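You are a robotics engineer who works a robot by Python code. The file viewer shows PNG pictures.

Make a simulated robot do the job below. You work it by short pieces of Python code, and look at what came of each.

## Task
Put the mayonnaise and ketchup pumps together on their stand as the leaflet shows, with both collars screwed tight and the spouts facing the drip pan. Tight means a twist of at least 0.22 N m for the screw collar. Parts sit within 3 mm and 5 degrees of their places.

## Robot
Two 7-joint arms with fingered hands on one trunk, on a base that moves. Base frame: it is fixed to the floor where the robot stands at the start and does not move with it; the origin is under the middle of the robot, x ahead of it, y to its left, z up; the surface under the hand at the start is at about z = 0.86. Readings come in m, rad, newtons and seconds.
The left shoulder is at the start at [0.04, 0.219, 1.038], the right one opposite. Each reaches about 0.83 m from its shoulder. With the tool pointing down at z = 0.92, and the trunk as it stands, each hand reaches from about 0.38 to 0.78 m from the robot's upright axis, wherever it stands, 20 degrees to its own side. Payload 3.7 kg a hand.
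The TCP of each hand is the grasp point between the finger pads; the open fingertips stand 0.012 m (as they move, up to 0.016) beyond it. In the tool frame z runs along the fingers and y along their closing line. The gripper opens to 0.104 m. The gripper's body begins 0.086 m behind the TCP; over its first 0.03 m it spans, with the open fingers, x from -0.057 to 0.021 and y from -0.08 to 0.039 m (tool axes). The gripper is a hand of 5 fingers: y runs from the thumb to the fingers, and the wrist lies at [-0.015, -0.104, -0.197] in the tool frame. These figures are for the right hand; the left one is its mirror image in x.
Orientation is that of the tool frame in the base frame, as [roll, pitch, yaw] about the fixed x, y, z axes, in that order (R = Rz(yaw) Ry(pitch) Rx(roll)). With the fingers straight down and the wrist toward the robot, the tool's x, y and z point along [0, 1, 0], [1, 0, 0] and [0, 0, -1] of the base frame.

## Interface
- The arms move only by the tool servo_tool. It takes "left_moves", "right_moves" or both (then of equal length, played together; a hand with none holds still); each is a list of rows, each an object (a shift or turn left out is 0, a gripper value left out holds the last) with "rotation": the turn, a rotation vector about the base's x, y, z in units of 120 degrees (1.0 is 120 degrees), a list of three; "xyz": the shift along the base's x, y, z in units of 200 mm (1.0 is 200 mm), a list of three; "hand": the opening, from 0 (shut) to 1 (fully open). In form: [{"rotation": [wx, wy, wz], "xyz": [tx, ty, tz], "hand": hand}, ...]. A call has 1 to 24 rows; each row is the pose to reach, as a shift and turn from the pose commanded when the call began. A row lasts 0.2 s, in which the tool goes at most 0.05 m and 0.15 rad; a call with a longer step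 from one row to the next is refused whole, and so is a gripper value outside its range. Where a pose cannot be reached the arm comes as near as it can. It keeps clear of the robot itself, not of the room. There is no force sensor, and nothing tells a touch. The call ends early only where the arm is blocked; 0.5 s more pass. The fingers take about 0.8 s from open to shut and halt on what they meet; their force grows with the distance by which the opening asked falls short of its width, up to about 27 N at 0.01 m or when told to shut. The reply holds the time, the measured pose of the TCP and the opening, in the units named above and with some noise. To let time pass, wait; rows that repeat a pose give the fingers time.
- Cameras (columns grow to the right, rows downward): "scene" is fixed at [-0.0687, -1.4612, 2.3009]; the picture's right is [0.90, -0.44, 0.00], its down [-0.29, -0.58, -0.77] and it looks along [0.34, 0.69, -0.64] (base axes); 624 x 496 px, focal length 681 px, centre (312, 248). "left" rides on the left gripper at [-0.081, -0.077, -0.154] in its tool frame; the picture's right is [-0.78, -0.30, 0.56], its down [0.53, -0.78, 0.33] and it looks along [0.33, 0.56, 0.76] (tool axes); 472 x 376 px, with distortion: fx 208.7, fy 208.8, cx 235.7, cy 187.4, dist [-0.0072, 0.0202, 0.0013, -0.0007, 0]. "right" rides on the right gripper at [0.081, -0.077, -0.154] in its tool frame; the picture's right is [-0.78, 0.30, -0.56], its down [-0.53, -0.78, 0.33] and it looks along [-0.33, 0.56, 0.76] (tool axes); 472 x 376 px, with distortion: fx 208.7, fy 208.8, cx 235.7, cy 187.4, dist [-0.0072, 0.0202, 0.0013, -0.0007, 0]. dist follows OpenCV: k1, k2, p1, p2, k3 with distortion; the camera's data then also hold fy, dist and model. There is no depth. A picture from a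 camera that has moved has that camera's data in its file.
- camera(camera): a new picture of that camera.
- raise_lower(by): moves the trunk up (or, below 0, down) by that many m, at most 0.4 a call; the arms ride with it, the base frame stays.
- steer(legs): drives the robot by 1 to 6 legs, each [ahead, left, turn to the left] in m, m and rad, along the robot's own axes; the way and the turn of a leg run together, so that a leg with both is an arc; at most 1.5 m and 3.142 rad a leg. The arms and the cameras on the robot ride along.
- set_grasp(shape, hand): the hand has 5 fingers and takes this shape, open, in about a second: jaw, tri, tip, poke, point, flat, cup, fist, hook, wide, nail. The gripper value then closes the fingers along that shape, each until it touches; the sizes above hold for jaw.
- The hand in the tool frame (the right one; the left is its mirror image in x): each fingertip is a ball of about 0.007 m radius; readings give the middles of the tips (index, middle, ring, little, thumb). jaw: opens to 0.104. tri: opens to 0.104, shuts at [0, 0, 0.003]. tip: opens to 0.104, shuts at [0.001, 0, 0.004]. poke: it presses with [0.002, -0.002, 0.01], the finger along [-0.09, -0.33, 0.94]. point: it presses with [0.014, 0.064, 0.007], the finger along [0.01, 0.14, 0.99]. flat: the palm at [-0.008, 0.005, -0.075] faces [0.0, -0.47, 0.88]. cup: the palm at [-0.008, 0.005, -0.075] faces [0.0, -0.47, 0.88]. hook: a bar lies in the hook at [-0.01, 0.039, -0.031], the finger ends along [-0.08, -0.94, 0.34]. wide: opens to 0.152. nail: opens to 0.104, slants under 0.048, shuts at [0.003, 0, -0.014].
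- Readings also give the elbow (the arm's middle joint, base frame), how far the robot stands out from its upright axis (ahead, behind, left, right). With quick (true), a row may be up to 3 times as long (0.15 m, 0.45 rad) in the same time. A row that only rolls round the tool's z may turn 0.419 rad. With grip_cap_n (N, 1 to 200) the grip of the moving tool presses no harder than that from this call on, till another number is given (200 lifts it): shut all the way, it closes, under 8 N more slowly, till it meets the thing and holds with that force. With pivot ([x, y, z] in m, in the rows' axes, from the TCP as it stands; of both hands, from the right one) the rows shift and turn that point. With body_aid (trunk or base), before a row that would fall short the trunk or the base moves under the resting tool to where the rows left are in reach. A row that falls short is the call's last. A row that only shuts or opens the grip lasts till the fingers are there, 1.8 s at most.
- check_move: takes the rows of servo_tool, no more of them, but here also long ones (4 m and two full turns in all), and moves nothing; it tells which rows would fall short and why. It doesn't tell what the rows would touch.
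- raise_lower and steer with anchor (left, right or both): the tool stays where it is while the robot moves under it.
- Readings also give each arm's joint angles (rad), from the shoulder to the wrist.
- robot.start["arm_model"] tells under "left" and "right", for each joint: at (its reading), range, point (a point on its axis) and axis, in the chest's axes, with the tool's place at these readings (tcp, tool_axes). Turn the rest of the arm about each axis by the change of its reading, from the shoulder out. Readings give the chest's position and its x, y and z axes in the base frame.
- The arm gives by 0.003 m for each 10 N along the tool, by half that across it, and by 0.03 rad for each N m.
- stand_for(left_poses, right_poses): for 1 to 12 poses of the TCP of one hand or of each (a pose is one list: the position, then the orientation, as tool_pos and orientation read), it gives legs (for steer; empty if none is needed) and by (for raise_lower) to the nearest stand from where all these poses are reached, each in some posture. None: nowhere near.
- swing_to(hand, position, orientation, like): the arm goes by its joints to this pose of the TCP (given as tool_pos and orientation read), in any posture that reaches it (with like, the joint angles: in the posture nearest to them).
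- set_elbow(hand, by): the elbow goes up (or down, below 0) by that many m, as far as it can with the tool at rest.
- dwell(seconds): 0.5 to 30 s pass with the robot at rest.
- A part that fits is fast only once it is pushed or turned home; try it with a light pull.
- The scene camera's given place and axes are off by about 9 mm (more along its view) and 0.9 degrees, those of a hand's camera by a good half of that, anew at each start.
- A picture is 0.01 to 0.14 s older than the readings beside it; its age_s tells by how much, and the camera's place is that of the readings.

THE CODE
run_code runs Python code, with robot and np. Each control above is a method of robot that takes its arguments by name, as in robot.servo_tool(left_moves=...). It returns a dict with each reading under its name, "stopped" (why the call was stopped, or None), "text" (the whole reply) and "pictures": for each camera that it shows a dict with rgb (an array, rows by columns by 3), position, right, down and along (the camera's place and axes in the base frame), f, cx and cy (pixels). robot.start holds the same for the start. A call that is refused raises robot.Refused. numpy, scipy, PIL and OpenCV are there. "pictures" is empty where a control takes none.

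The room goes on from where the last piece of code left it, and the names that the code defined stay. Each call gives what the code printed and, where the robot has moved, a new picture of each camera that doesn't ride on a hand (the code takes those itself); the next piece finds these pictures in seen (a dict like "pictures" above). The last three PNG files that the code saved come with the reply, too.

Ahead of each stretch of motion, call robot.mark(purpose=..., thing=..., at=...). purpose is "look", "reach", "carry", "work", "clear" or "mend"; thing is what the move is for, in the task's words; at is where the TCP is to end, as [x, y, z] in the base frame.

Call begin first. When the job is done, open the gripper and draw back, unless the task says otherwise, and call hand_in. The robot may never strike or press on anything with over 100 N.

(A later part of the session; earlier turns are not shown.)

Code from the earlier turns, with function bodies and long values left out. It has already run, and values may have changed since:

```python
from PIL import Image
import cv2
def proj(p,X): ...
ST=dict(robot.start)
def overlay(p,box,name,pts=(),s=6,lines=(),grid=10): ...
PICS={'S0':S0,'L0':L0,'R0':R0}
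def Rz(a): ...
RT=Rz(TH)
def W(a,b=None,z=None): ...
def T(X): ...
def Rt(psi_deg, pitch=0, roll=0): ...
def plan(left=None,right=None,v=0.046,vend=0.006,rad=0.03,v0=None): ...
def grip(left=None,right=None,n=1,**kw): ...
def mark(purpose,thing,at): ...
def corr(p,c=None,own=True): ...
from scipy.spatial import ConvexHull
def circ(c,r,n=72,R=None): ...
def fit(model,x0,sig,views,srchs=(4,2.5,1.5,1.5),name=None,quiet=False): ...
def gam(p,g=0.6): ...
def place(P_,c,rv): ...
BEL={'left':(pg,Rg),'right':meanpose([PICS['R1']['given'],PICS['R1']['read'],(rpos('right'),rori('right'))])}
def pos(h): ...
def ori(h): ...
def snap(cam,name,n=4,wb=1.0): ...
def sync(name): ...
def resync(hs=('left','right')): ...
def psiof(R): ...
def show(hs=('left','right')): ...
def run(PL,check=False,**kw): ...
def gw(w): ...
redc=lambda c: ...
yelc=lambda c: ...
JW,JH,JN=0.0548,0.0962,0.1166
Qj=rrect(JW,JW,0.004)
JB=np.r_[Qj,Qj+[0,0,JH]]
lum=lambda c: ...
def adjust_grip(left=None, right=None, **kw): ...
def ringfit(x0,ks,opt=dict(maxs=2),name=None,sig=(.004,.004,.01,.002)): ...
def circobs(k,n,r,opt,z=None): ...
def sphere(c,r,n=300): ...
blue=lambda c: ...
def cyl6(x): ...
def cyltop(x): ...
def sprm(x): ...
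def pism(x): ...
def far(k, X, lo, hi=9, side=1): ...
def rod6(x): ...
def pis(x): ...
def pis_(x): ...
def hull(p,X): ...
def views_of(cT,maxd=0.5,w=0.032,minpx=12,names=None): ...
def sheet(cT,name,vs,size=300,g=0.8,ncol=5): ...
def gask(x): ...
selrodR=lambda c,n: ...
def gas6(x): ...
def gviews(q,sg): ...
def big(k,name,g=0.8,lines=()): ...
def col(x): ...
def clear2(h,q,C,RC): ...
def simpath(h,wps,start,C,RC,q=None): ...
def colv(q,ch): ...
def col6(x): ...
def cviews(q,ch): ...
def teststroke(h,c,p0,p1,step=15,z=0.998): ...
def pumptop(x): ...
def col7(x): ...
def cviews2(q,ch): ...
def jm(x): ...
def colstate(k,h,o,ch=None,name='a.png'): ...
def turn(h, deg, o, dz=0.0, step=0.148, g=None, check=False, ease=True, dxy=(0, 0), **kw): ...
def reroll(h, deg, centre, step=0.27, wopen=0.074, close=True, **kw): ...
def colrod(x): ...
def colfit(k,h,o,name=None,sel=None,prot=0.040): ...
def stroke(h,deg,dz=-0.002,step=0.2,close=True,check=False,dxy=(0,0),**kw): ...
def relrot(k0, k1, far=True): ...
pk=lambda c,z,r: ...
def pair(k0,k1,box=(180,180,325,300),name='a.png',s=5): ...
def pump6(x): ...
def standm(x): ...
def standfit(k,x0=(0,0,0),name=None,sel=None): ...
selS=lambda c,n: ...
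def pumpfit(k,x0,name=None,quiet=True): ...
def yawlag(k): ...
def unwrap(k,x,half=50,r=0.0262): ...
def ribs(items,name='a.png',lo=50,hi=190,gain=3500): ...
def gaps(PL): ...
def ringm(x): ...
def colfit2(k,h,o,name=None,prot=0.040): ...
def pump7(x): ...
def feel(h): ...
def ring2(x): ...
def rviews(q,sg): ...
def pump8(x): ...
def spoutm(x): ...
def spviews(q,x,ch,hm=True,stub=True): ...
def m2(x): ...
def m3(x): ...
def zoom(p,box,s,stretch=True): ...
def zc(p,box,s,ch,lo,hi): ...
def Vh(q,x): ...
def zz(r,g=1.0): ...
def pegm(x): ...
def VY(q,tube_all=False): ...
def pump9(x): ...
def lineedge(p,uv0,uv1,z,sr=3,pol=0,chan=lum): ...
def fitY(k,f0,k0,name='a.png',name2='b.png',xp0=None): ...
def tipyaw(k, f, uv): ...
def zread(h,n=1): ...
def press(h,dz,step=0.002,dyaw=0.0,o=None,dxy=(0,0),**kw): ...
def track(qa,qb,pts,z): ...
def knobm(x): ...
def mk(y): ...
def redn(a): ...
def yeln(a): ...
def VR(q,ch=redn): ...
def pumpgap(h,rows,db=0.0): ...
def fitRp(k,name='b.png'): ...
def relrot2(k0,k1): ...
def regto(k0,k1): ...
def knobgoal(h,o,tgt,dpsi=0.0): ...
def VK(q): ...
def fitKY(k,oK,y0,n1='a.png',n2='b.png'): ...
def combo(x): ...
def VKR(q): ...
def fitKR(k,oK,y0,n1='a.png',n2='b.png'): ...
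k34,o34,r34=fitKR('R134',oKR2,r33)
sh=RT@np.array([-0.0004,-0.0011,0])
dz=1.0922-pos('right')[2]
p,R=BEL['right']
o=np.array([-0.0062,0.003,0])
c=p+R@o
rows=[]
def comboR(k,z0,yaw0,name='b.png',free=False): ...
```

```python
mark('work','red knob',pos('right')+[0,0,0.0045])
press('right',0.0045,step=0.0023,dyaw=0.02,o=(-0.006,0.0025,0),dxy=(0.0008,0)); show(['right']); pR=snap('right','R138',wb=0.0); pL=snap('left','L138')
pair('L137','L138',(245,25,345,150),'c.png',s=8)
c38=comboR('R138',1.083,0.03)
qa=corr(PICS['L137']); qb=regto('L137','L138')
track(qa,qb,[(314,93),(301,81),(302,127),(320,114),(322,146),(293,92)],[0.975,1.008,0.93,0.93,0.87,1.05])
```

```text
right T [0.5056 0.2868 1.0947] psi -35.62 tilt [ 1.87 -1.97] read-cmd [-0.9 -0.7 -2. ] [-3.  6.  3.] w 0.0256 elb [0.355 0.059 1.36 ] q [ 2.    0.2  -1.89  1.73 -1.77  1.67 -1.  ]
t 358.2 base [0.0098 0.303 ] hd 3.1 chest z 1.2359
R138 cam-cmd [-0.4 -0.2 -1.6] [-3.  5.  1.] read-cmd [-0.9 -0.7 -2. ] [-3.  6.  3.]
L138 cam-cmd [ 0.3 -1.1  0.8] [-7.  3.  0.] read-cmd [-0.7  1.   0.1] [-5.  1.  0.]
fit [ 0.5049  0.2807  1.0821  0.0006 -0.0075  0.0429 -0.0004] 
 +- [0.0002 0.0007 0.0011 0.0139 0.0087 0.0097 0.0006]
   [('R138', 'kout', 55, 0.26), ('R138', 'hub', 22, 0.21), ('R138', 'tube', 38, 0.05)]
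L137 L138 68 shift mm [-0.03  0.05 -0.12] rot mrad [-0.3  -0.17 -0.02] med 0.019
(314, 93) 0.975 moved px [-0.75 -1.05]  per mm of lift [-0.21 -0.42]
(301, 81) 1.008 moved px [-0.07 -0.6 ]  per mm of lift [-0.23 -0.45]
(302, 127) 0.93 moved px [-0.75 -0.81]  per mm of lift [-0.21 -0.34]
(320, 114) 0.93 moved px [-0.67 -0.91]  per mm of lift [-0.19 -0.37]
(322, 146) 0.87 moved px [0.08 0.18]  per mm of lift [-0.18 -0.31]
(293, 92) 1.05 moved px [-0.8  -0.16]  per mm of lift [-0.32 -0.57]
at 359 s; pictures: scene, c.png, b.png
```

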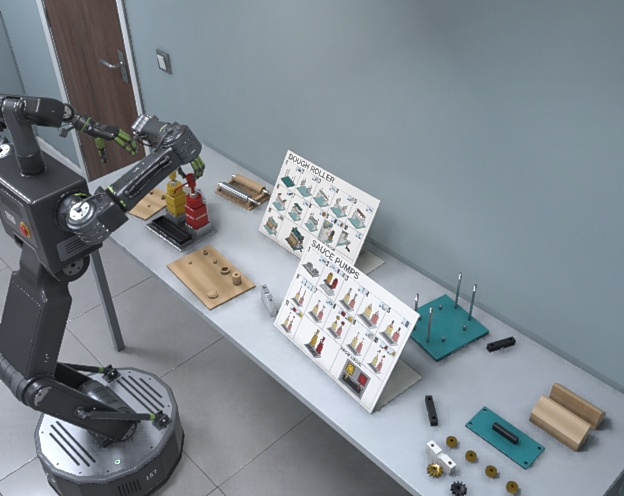

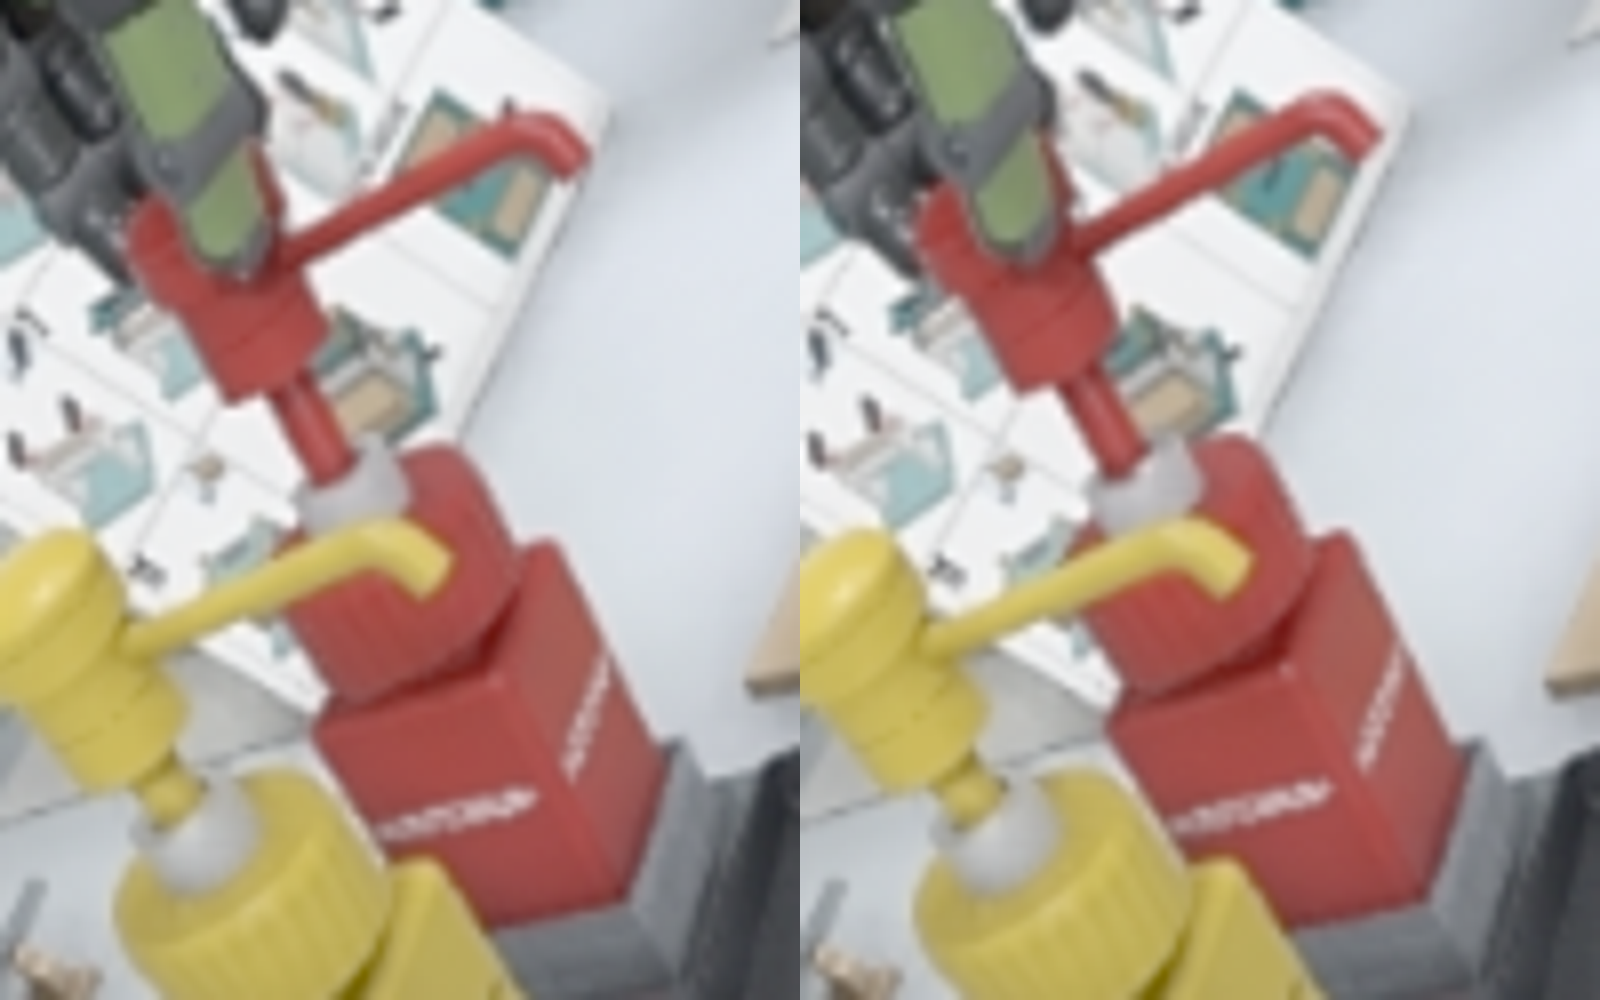

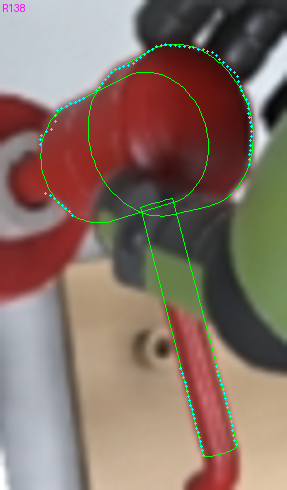

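```python
dz=1.0786-pos('right')[2]
mark('work','red knob',pos('right')+[0,0,dz])
p,R=BEL['right']; rows=[(p+RT@np.array([0.0,0.0003,dz])*f,R,0.0) for f in (0.18,0.42,0.68,0.88,1.0)]
run({'right':rows}); show(['right'])
mark('clear','red knob',pos('right'))
grip(right=gw(0.054)); show(); pR=snap('right','R139'); pL=snap('left','L139')
c39=comboR('R139',1.065,0.035,free=True)
pair('L135','L139',(230,25,345,150),'c.png',s=7); big('R139','r.png')
```

```text
right T [0.5047 0.288  1.0791] psi -35.86 tilt [ 2.02 -1.96] read-cmd [-1.8  0.3  0.5] [-3.  3. -1.] w 0.027 elb [0.358 0.058 1.351] q [ 1.97  0.19 -1.91  1.74 -1.8   1.66 -0.97]
t 360.0 base [0.0098 0.303 ] hd 3.1 chest z 1.2353
left T [0.4194 0.5907 1.0699] psi -49.99 tilt [ 11.38 -14.02] read-cmd [-0.6  0.7 -0.1] [-8. -0. -2.] w 0.0968 elb [0.061 0.844 1.239] q [ 1.84  1.52 -1.88  2.07  2.08 -0.67 -0.65]
right T [0.5043 0.2877 1.0769] psi -35.80 tilt [ 1.88 -1.85] read-cmd [-2.2 -0.  -1.7] [-1.  5.  0.] w 0.0531 elb [0.357 0.062 1.349] q [ 1.96  0.19 -1.91  1.74 -1.8   1.66 -0.97]
t 361.1 base [0.0098 0.303 ] hd 3.1 chest z 1.2353
R139 cam-cmd [-1.5 -0.8  0.3] [-3.  4.  0.] read-cmd [-2.2 -0.  -1.7] [-1.  5.  0.]
L139 cam-cmd [ 0.2 -1.1  0.8] [-8.  3.  0.] read-cmd [-0.6  0.7 -0.1] [-8. -0. -2.]
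fit [ 0.5087  0.281   1.0653 -0.0041 -0.0056  0.0186  0.0006] 
 +- [0.0002 0.0007 0.0012 0.0139 0.0112 0.0114 0.0007]
   [('R139', 'kout', 67, 0.08), ('R139', 'hub', 15, 0.34), ('R139', 'tube', 12, 0.16)]
at 361 s; pictures: scene, b.png, c.png, r.png
```

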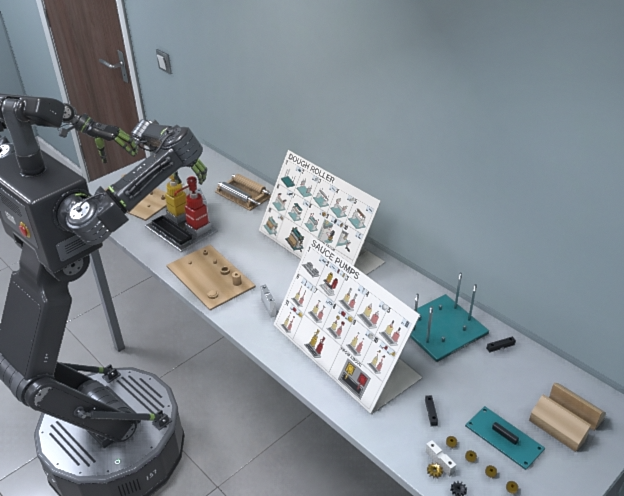

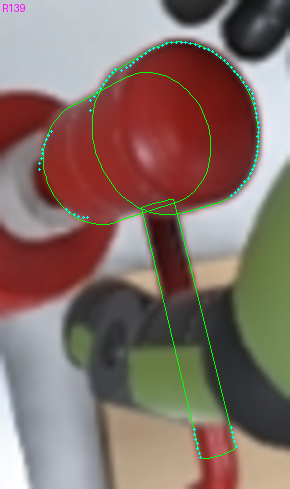

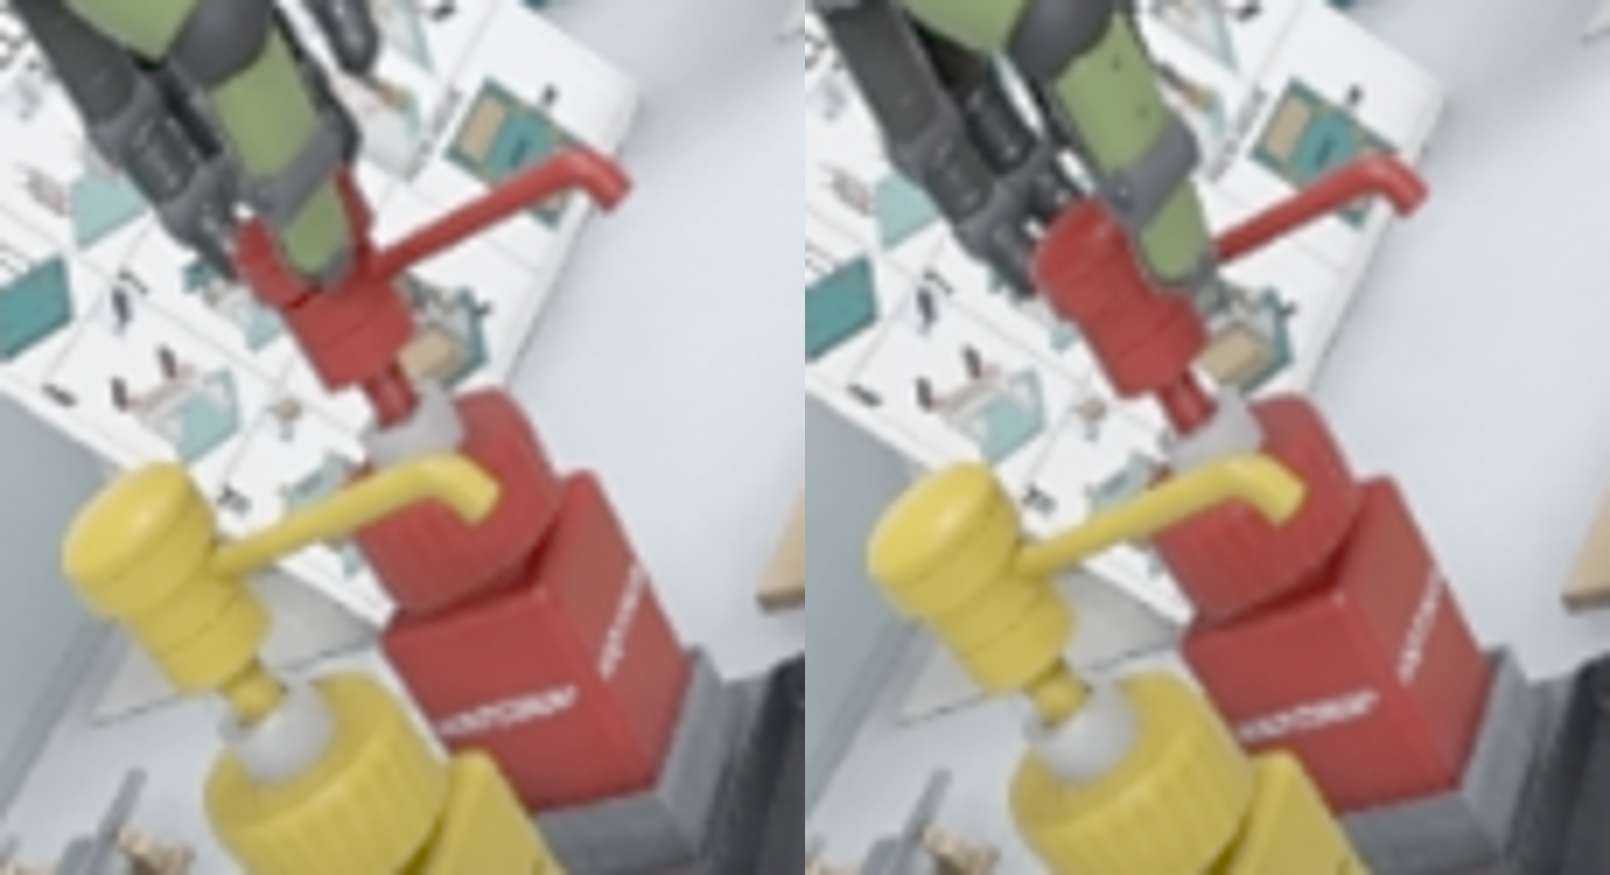

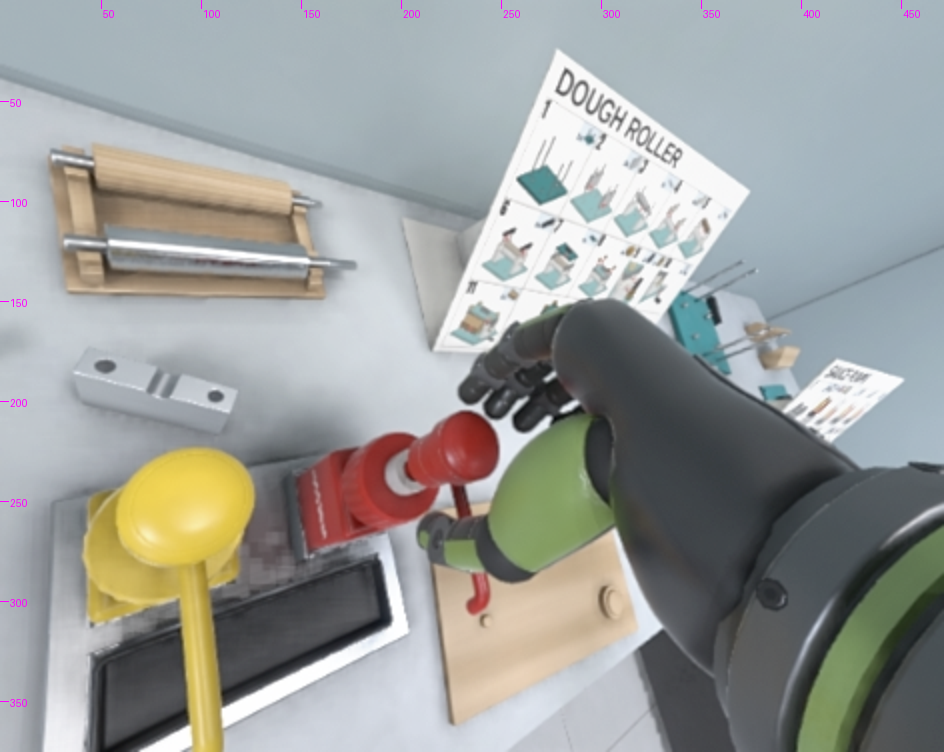

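```python
overlay(gam(pR,0.8),(15,205,260,376),'a.png',s=6)
overlay(gam(pL,0.8),(230,30,390,210),'b.png',s=6)
```

```text
at 361 s; pictures: a.png, b.png
```

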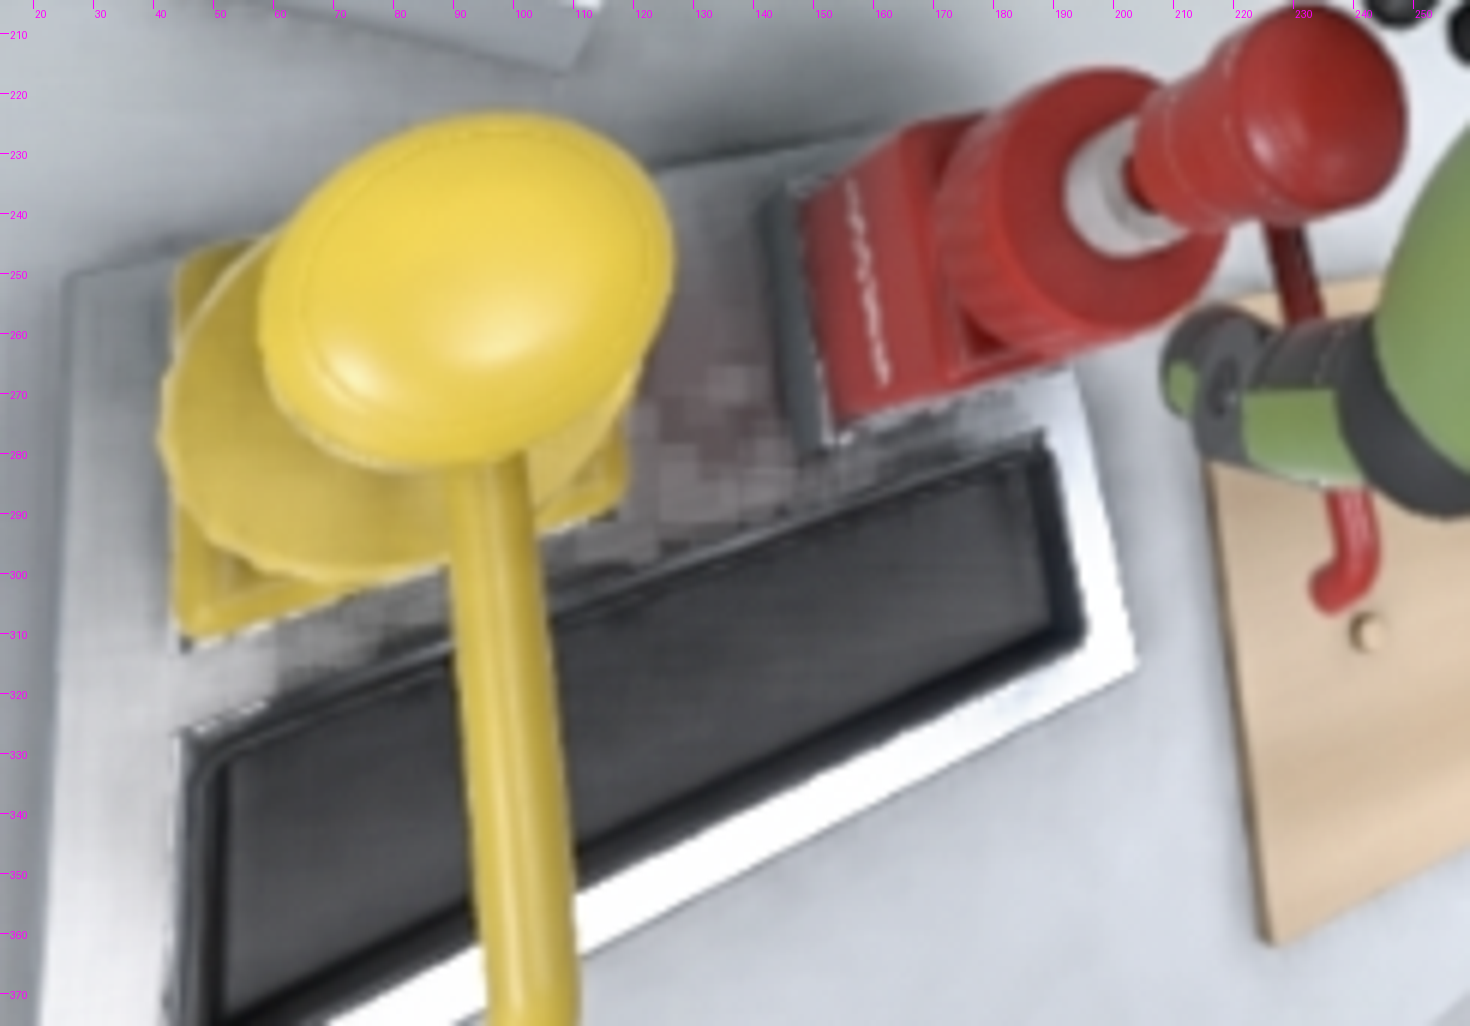

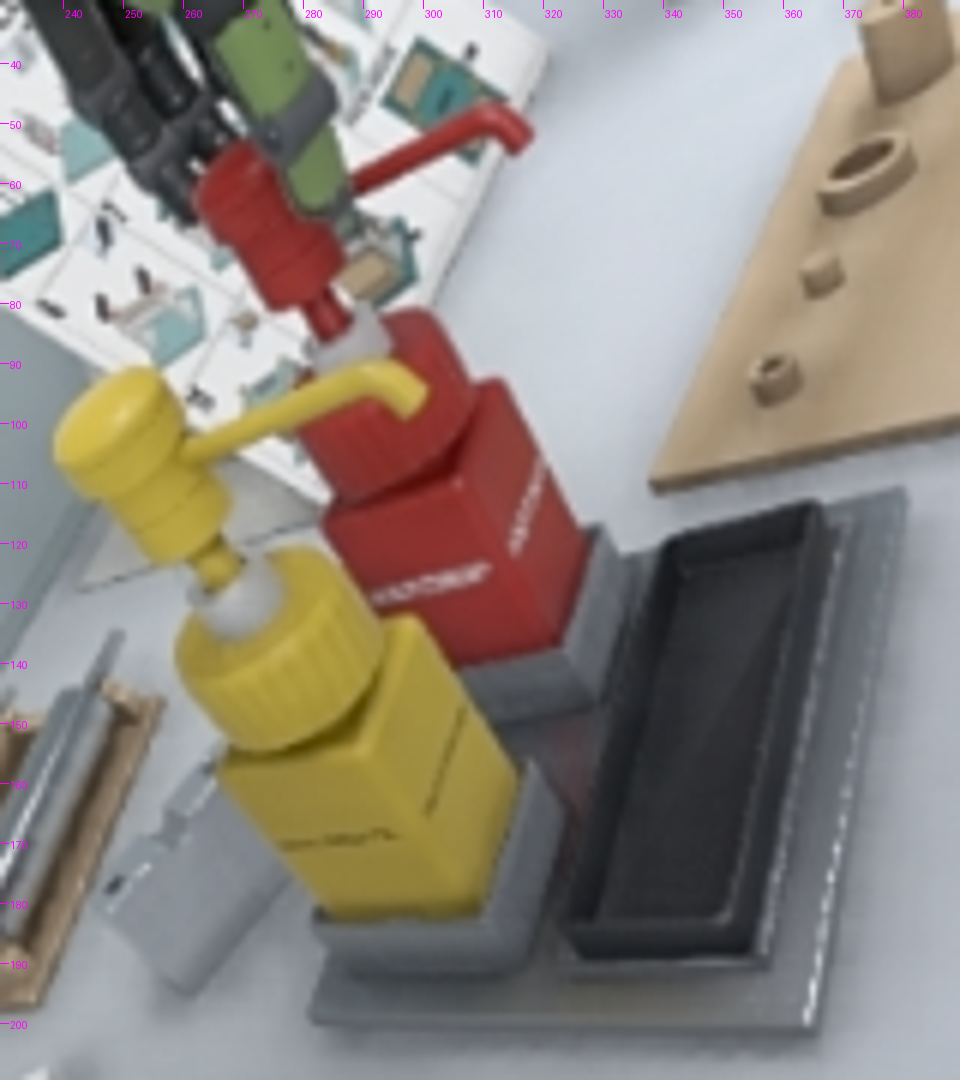

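```python
def headfit(k,col,c0,kviews,name):
    return fit(combo,c0,[.004,.004,.0007,.02,.02,.06,.002],kviews,srchs=(4,3,2,1.5),name=name)
sR=standfit('R139',(-0.004,0.003,0.034),name='a.png',sel=lambda c,n:c[1]>270 or c[0]<40 or 125<c[0]<160); sL=standfit('L139',(-0.004,0.003,0.034),name='b.png',sel=lambda c,n:c[1]>195 or c[0]>345)
print(sR,sL)
def tostand(p,s): c=np.array([0.4735,0.3345]); return Rz(-s[2])[:2,:2]@(np.array(p[:2])-c-s[:2])
V=[(pR,'kout',dict(maxs=4,minG=5,chan=yelc,pol=1,hm=False,sel=lambda c,n:(c[1]<232 or c[0]>121) and c[1]<262)),(pR,'kout',dict(maxs=3,minG=1.5,chan=lum,pol=1,hm=False,sel=lambda c,n:(c[0]<88 and c[1]>240) or (104<c[0]<118 and c[1]>262),w=0.7)),(pR,'tube',dict(maxs=4,minG=6,chan=yelc,pol=1,hm=False,sel=lambda c,n:c[1]>305 and abs(n[0])>0.9))]
cy=headfit('R139',yelc,[0.5025,0.393,1.065,0,0,0.05,0.001],V,'c.png')
print('yellow hub in stand',tostand(cy,sR),'yaw',np.rad2deg(cy[5]-sR[2]),' red hub',tostand(c39,sR),np.rad2deg(c39[5]-sR[2]))
print('yellow tube edges',lineedge(pR,(90.5,305),(96,374),1.0587,chan=yelc),lineedge(pR,(104.5,300),(110.5,374),1.0587,chan=yelc))
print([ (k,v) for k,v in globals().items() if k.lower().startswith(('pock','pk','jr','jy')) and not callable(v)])
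```

```text
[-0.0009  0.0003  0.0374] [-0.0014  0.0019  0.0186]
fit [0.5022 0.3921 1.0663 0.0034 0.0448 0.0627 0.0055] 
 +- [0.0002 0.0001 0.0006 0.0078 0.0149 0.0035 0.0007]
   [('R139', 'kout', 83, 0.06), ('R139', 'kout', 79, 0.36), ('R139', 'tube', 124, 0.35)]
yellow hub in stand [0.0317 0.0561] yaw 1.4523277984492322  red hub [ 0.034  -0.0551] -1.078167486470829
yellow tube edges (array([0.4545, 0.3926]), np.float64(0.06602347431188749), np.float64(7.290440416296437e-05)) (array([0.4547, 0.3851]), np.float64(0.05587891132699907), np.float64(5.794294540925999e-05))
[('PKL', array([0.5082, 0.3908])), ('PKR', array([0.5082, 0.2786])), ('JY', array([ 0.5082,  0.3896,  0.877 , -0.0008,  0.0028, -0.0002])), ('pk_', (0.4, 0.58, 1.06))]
at 361 s; pictures: a.png, b.png, c.png
```

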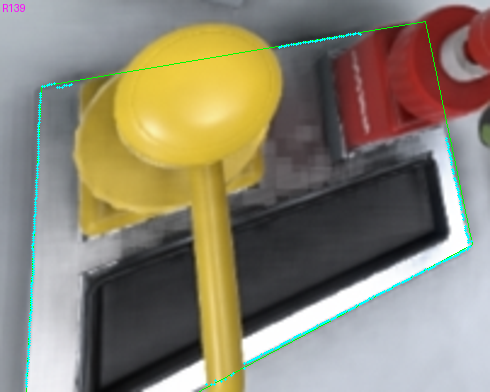

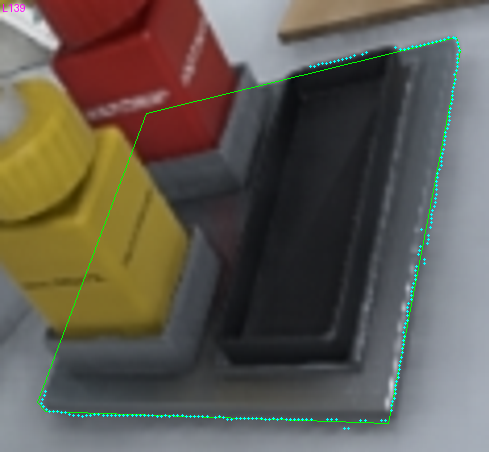

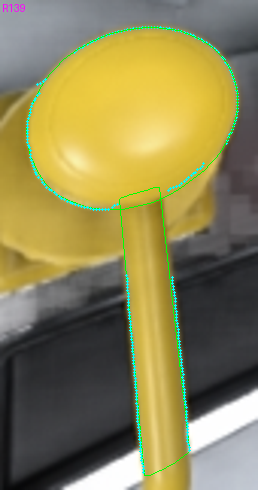

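```python
print(JH,JN,Qj[:,:2].max(0),JB[:,2].max())
def stack(x):
    # jar top centre a,b, yaw ; collar a,b ; knob a,b ; heights of the three ; knob radius
    J=place(np.r_[Qj+[0,0,JH-0.002],Qj+[0,0,JH-0.02]],W(x[0],x[1],x[7]),[0,0,x[2]])
    kn=knobm(np.r_[x[5],x[6],x[9],0,0,x[10],x[10],0.012,0.0028])
    return {'jar':J,'col':np.r_[circ(W(x[3],x[4],x[8]),0.0258),circ(W(x[3],x[4],x[8]-0.001),0.0263),circ(W(x[3],x[4],x[8]-0.026),0.0263)],'knob':kn['out']}
res={}
for k in ('R139','R138','R134','R133'):
    q=corr(PICS[k]); x0=np.r_[0.504,0.3915,0.035,0.504,0.392,0.5028,0.392,0.877,1.0075,1.066,0.0165]; M=stack(x0)
    H={n:(lambda u:u[ConvexHull(u).vertices].astype(np.float32))(proj(q,M[n])) for n in M}
    ins=lambda n,c:cv2.pointPolygonTest(H[n],(float(c[0]),float(c[1])),True)
    tu=proj(q,[W(0.49,0.3915,1.059),W(0.43,0.388,1.059)]); dt=(tu[1]-tu[0])/np.linalg.norm(tu[1]-tu[0]); offt=lambda c:abs((c-tu[0])@[dt[1],-dt[0]])>10 or (c-tu[0])@dt<-15
    V=[(q,'jar',dict(maxs=3,minG=5,chan=yelc,pol=1,hm=False,sel=lambda c,n:ins('col',c)<-2.5 and ins('knob',c)<-2.5 and offt(c))),
       (q,'col',dict(maxs=3,minG=5,chan=yelc,pol=1,hm=False,sel=lambda c,n:ins('jar',c)<-1 and ins('knob',c)<-2.5 and offt(c))),
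       (q,'col',dict(maxs=2.5,minG=2,chan=lum,pol=1,hm=False,sel=lambda c,n:ins('jar',c)>2 and ins('knob',c)<-2.5 and offt(c),w=0.6)),
       (q,'knob',dict(maxs=4,minG=5,chan=yelc,pol=1,hm=False,sel=lambda c,n:ins('jar',c)<-1.5 and ins('col',c)<-1.5 and offt(c))),
       (q,'knob',dict(maxs=3,minG=1.5,chan=lum,pol=1,hm=False,sel=lambda c,n:ins('col',c)>2 and offt(c),w=0.6))]
    x=fit(stack,x0,[.003,.003,.04,.003,.003,.003,.003,.0005,.0005,.0005,.0004],V,srchs=(4,3,2,1.5),name={'R139':'a.png','R133':'b.png'}.get(k),quiet=True)
    s=standfit(k,(-0.001,0.0005,0.036),sel=lambda c,n:ins('jar',c)<-3 and ins('knob',c)<-3 and ins('col',c)<-3 and offt(c) and (c[1]>272 or c[0]<140))
    nom=np.array([0.0347,0.0563]); print(k,'stand',s,'jar',(tostand(x[0:2],s)-nom)*1000,'yaw %.1f'%np.rad2deg(x[2]-s[2]),'collar',(tostand(x[3:5],s)-nom)*1000,'knob',(tostand(x[5:7],s)-nom)*1000,'r',x[10])
```

```text
0.0962 0.1166 [0.0274 0.0274] 0.0962
R139 stand [-0.0006  0.0003  0.0376] jar [-2.4102  0.9567] yaw -0.4 collar [-2.4684  1.3274] knob [-1.9498 -0.7267] r 0.017160157480508666
R138 stand [-0.0011 -0.0006  0.0202] jar [-3.8855  1.6794] yaw 0.7 collar [-3.9274  2.2515] knob [-3.2957  0.3562] r 0.01708464670554295
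R134 stand [-0.0019  0.0004  0.0165] jar [-4.0769  1.1354] yaw 1.0 collar [-4.1358  1.594 ] knob [-3.3962 -0.5031] r 0.0171181914396593
R133 stand [-0.0032  0.0018  0.0297] jar [-2.6959  0.6223] yaw 0.2 collar [-2.8466  0.9295] knob [-2.0168 -0.7493] r 0.016733216662942828
at 361 s; pictures: a.png, b.png
```

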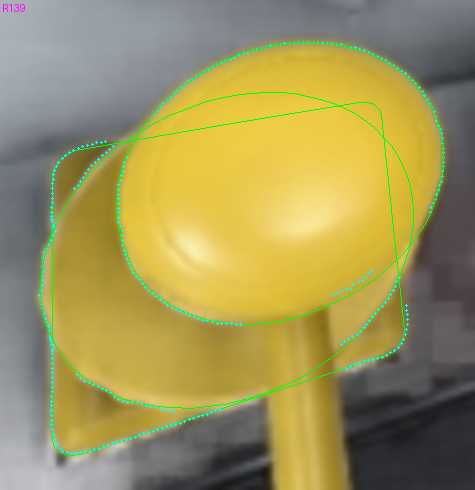

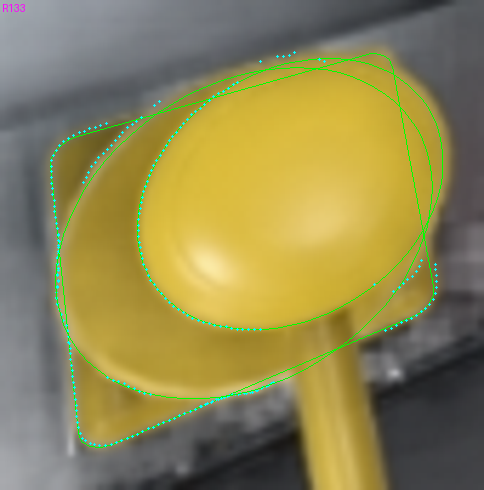

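```python
resync(['right']); pr=T(pos('right'))
parkR=W(0.43,0.12,1.12); RRp=Rt(0,10)
PL=plan(right=[(W(pr[0],pr[1],1.135),None,None),(parkR,RRp,1.0)],v0=0.012)
r=run(PL,check=True); print(gaps(PL),pumpgap('right',PL['right'],-0.111))
for b in PL['right']: print(T(b[0]),round(psiof(b[1])),round(b[2],2))
if r['ok']:
    mark('clear','ketchup pump',parkR)
    run(PL); show()
    pR=snap('right','R140'); pL=snap('left','L140'); pS=snap('scene','S140')
    big('R140','r.png'); overlay(gam(pL,0.8),(230,30,390,210),'l.png',s=6)
    Image.fromarray(pS['rgb']).resize((1248,992),Image.BICUBIC).save('s.png')
```

```text
9 rows: in reach
[0.163, 0.181, 0.207, 0.235, 0.27, 0.303, 0.329, 0.348, 0.359] [(0.031, 38, 0.016), (0.051, 38, 0.016), (0.048, 38, 0.016), (0.054, 38, 0.016), (0.077, 38, 0.016), (0.104, 38, 0.016), (0.125, 30, 0.015), (0.135, 30, 0.015), (0.141, 30, 0.015)]
[0.5043 0.2877 1.0942] -36 0.52
[0.5026 0.2838 1.1239] -35 0.52
[0.489  0.2531 1.1319] -28 0.62
[0.4745 0.2204 1.129 ] -21 0.71
[0.4603 0.1884 1.1261] -15 0.8
[0.4485 0.1617 1.1237] -9 0.88
[0.4395 0.1414 1.1219] -5 0.94
[0.4333 0.1275 1.1207] -2 0.98
[0.43 0.12 1.12] 0 1.0
left T [0.4198 0.5909 1.0708] psi -49.86 tilt [ 11.19 -13.83] read-cmd [-0.2  0.9  0.8] [-5.  4.  0.] w 0.0968 elb [0.061 0.844 1.239] q [ 1.84  1.52 -1.88  2.06  2.09 -0.67 -0.65]
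right T [0.4304 0.1209 1.1203] psi 0.21 tilt [10.29  0.1 ] read-cmd [0.4 0.9 0.3] [ 1. -6.  4.] w 0.0985 elb [ 0.214 -0.178  1.325] q [ 2.19  1.09 -1.97  2.48 -2.11  1.34 -1.63]
t 365.7 base [0.0098 0.303 ] hd 3.1 chest z 1.2359
R140 cam-cmd [2.1 0.3 1. ] [ 3. -6.  1.] read-cmd [0.4 0.9 0.3] [ 1. -6.  4.]
L140 cam-cmd [-0.3 -1.5  0.7] [-7.  1. -2.] read-cmd [-0.2  0.9  0.8] [-5.  4.  0.]
at 366 s; pictures: scene, r.png, l.png, s.png
```

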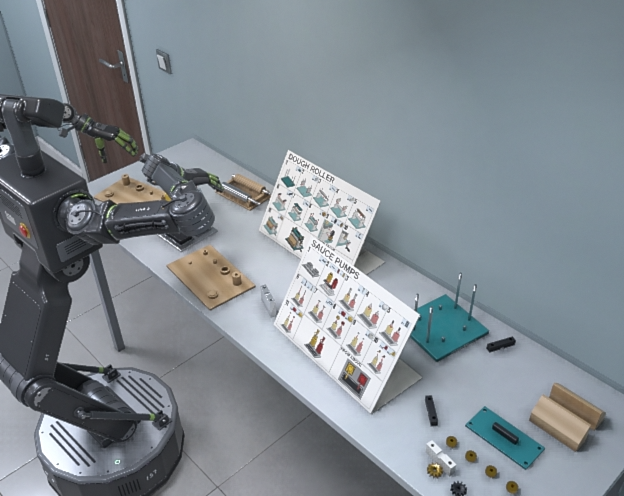

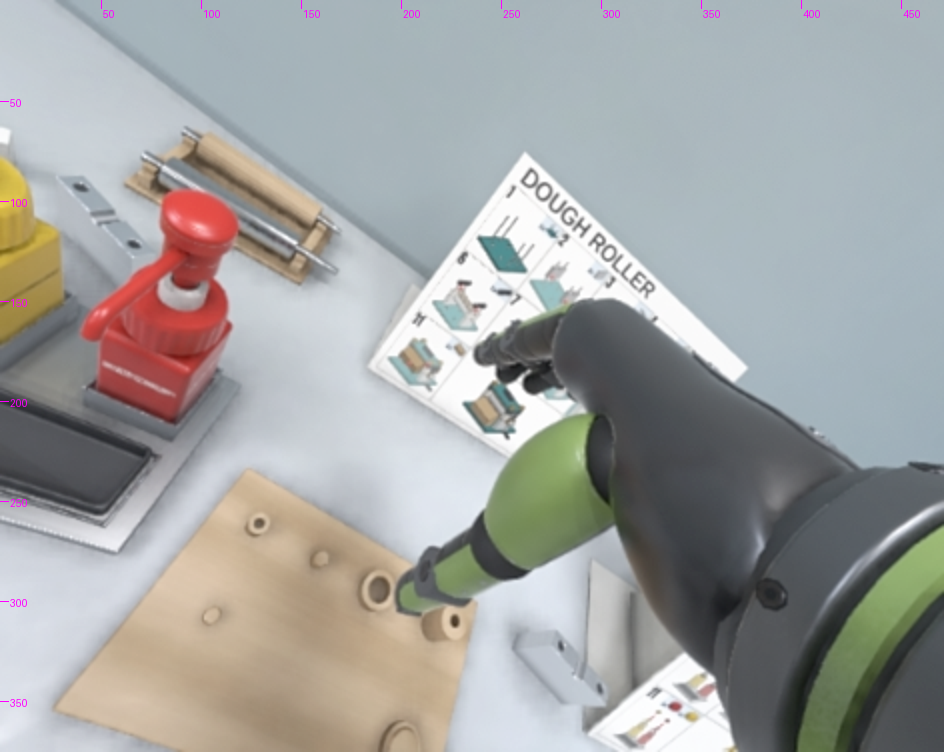

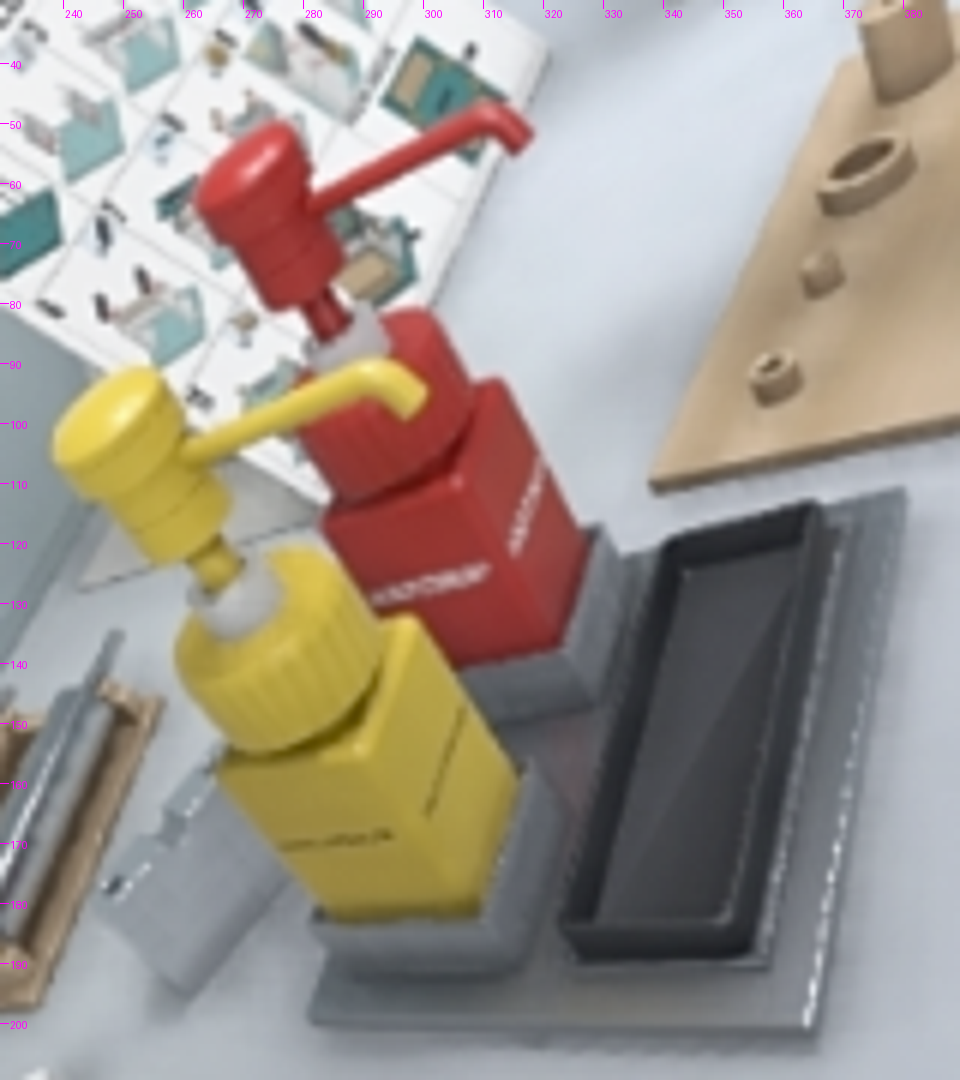

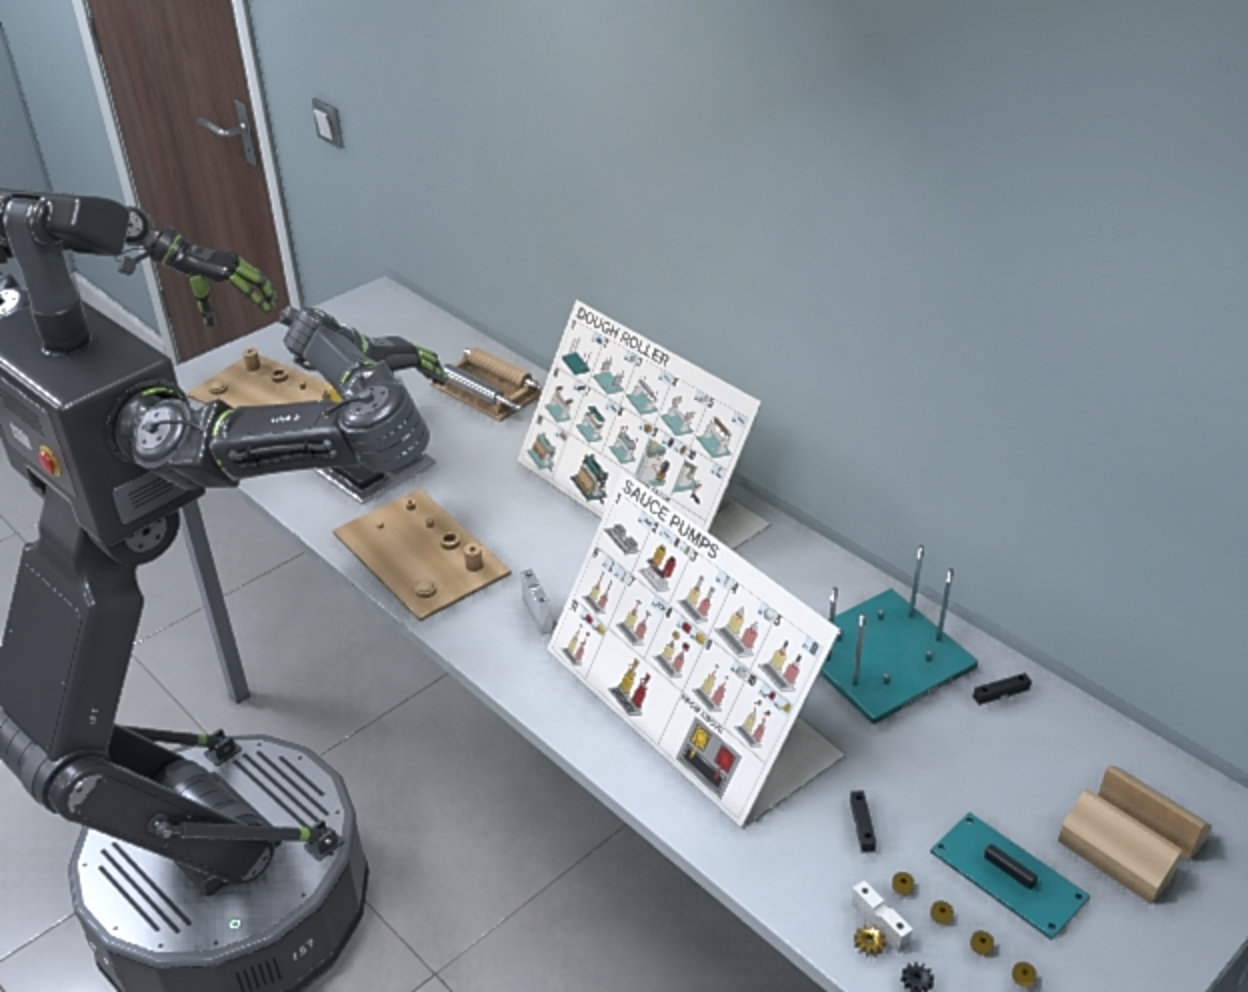

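```python
out={}
for nm,ch,c0 in (('yellow',yelc,[0.5028,0.3925,1.065,0,0,0.05,0.001]),('red',redc,[0.5087,0.281,1.0653,0,0,0.02,0.001])):
    q=pL; M=combo(np.array(c0)); H={n:(lambda u:u[ConvexHull(u).vertices].astype(np.float32))(proj(q,M[n])) for n in ('kout','hub','tube')}
    rod=proj(q,np.r_[circ(W(c0[0],c0[1],1.04),0.0057),circ(W(c0[0],c0[1],1.02),0.0057)]); H['rod']=rod[ConvexHull(rod).vertices].astype(np.float32)
    ins=lambda n,c:cv2.pointPolygonTest(H[n],(float(c[0]),float(c[1])),True)
    tu=proj(q,M['tube']); dt=tu[24:].mean(0)-tu[:24].mean(0); dt/=np.linalg.norm(dt)
    V=[(q,'kout',dict(maxs=3,minG=6,chan=ch,pol=1,hm=False,sel=lambda c,n:ins('hub',c)<-1 and ins('tube',c)<-2)),
       (q,'hub',dict(maxs=3,minG=6,chan=ch,pol=1,hm=False,sel=lambda c,n:ins('kout',c)<-2 and ins('tube',c)<-2.5 and ins('rod',c)<-2.5)),
       (q,'tube',dict(maxs=3,minG=6,chan=ch,pol=1,hm=False,sel=lambda c,n:abs(n@dt)<0.2 and ins('hub',c)<-3 and (nm=='red' or c[0]<278)))]
    x=fit(combo,c0,[.0015,.0015,.003,.01,.01,.01,.003],V,srchs=(4,3,2,1.5),name='a.png' if nm=='yellow' else 'b.png'); out[nm]=x
    print(nm,'hub top %.4f gap %.4f knob base %.4f'%(x[2],x[6],x[2]+x[6]))
s0=PICS['S0']['rgb']; s1=PICS['S140']['rgb']
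im=Image.new('RGB',(1248,496)); im.paste(Image.fromarray(s0),(0,0)); im.paste(Image.fromarray(s1),(624,0)); im.resize((1872,744),Image.BICUBIC).save('c.png')
```

```text
fit [ 0.5033  0.392   1.0665 -0.0036  0.0045  0.0522  0.0014] 
 +- [0.0009 0.001  0.0007 0.0094 0.0081 0.0097 0.0005]
   [('L140', 'kout', 44, 0.17), ('L140', 'hub', 20, 0.33), ('L140', 'tube', 28, 0.14)]
yellow hub top 1.0665 gap 0.0014 knob base 1.0678
fit [ 0.5093  0.2805  1.065  -0.0026 -0.007   0.017   0.0024] 
 +- [0.0008 0.0012 0.0006 0.0096 0.0075 0.0097 0.0005]
   [('L140', 'kout', 40, 0.16), ('L140', 'hub', 22, 0.43), ('L140', 'tube', 50, 0.1)]
red hub top 1.0650 gap 0.0024 knob base 1.0674
at 366 s; pictures: a.png, b.png, c.png
```

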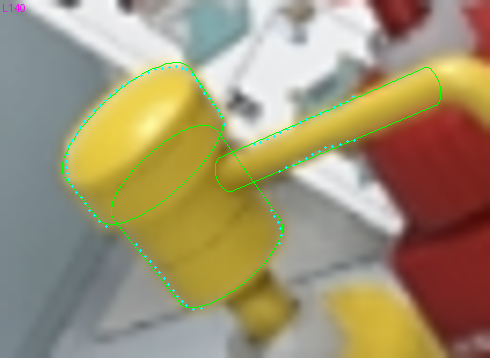

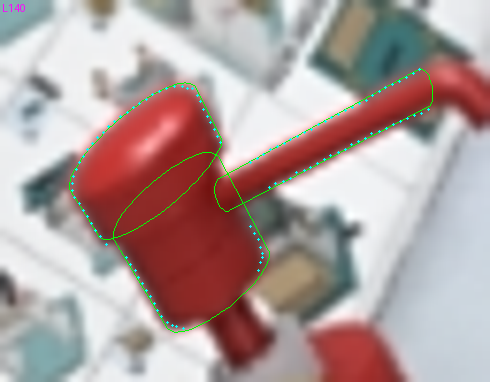

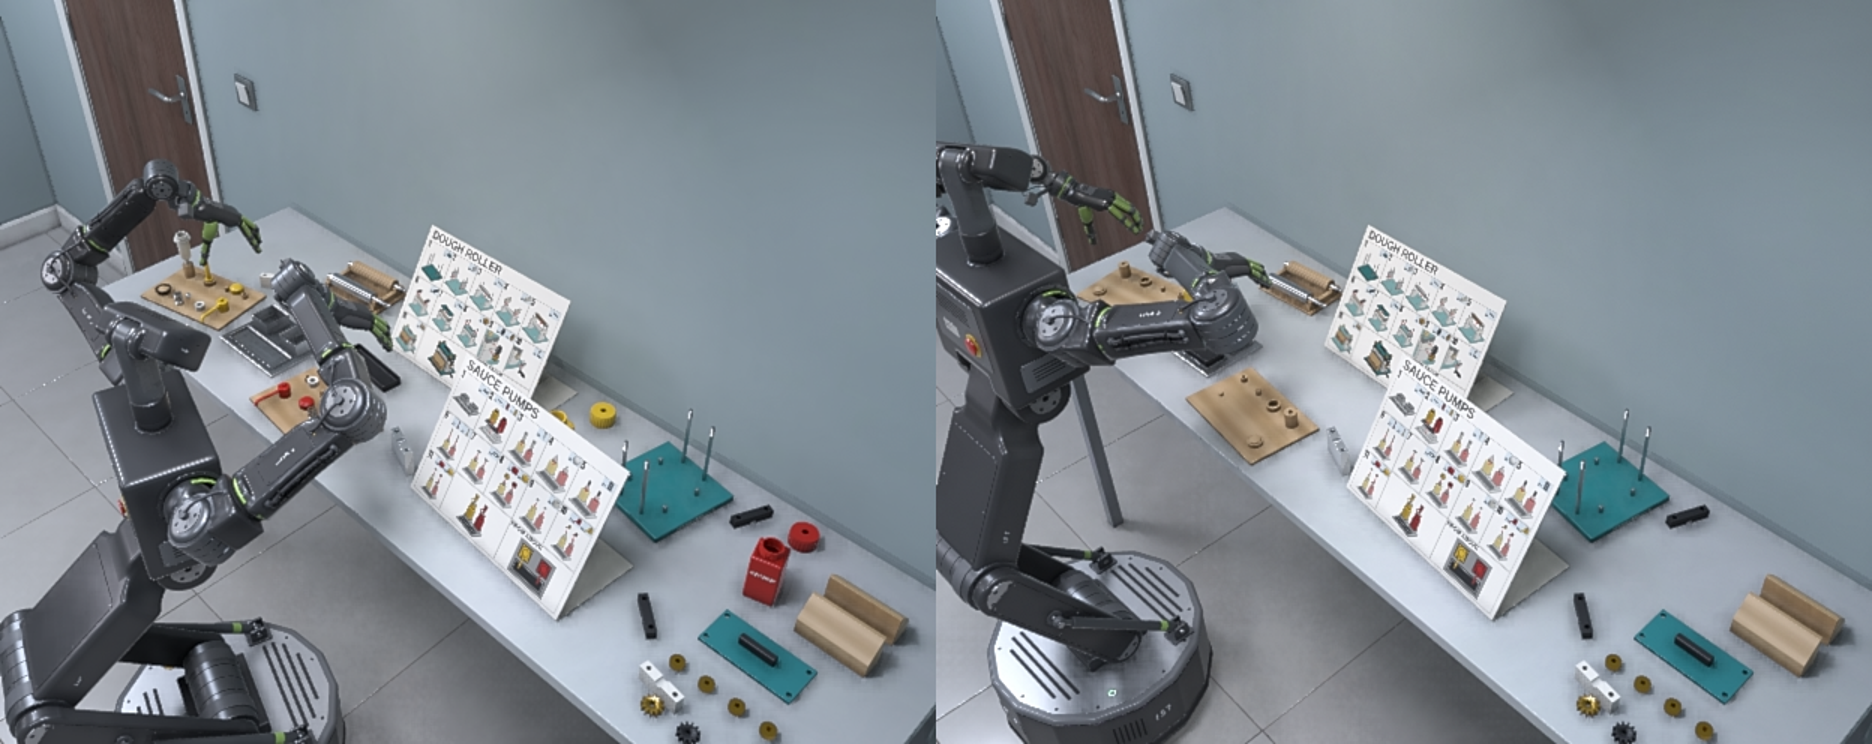

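Request:
hand_in()

```text
Handed in.
```

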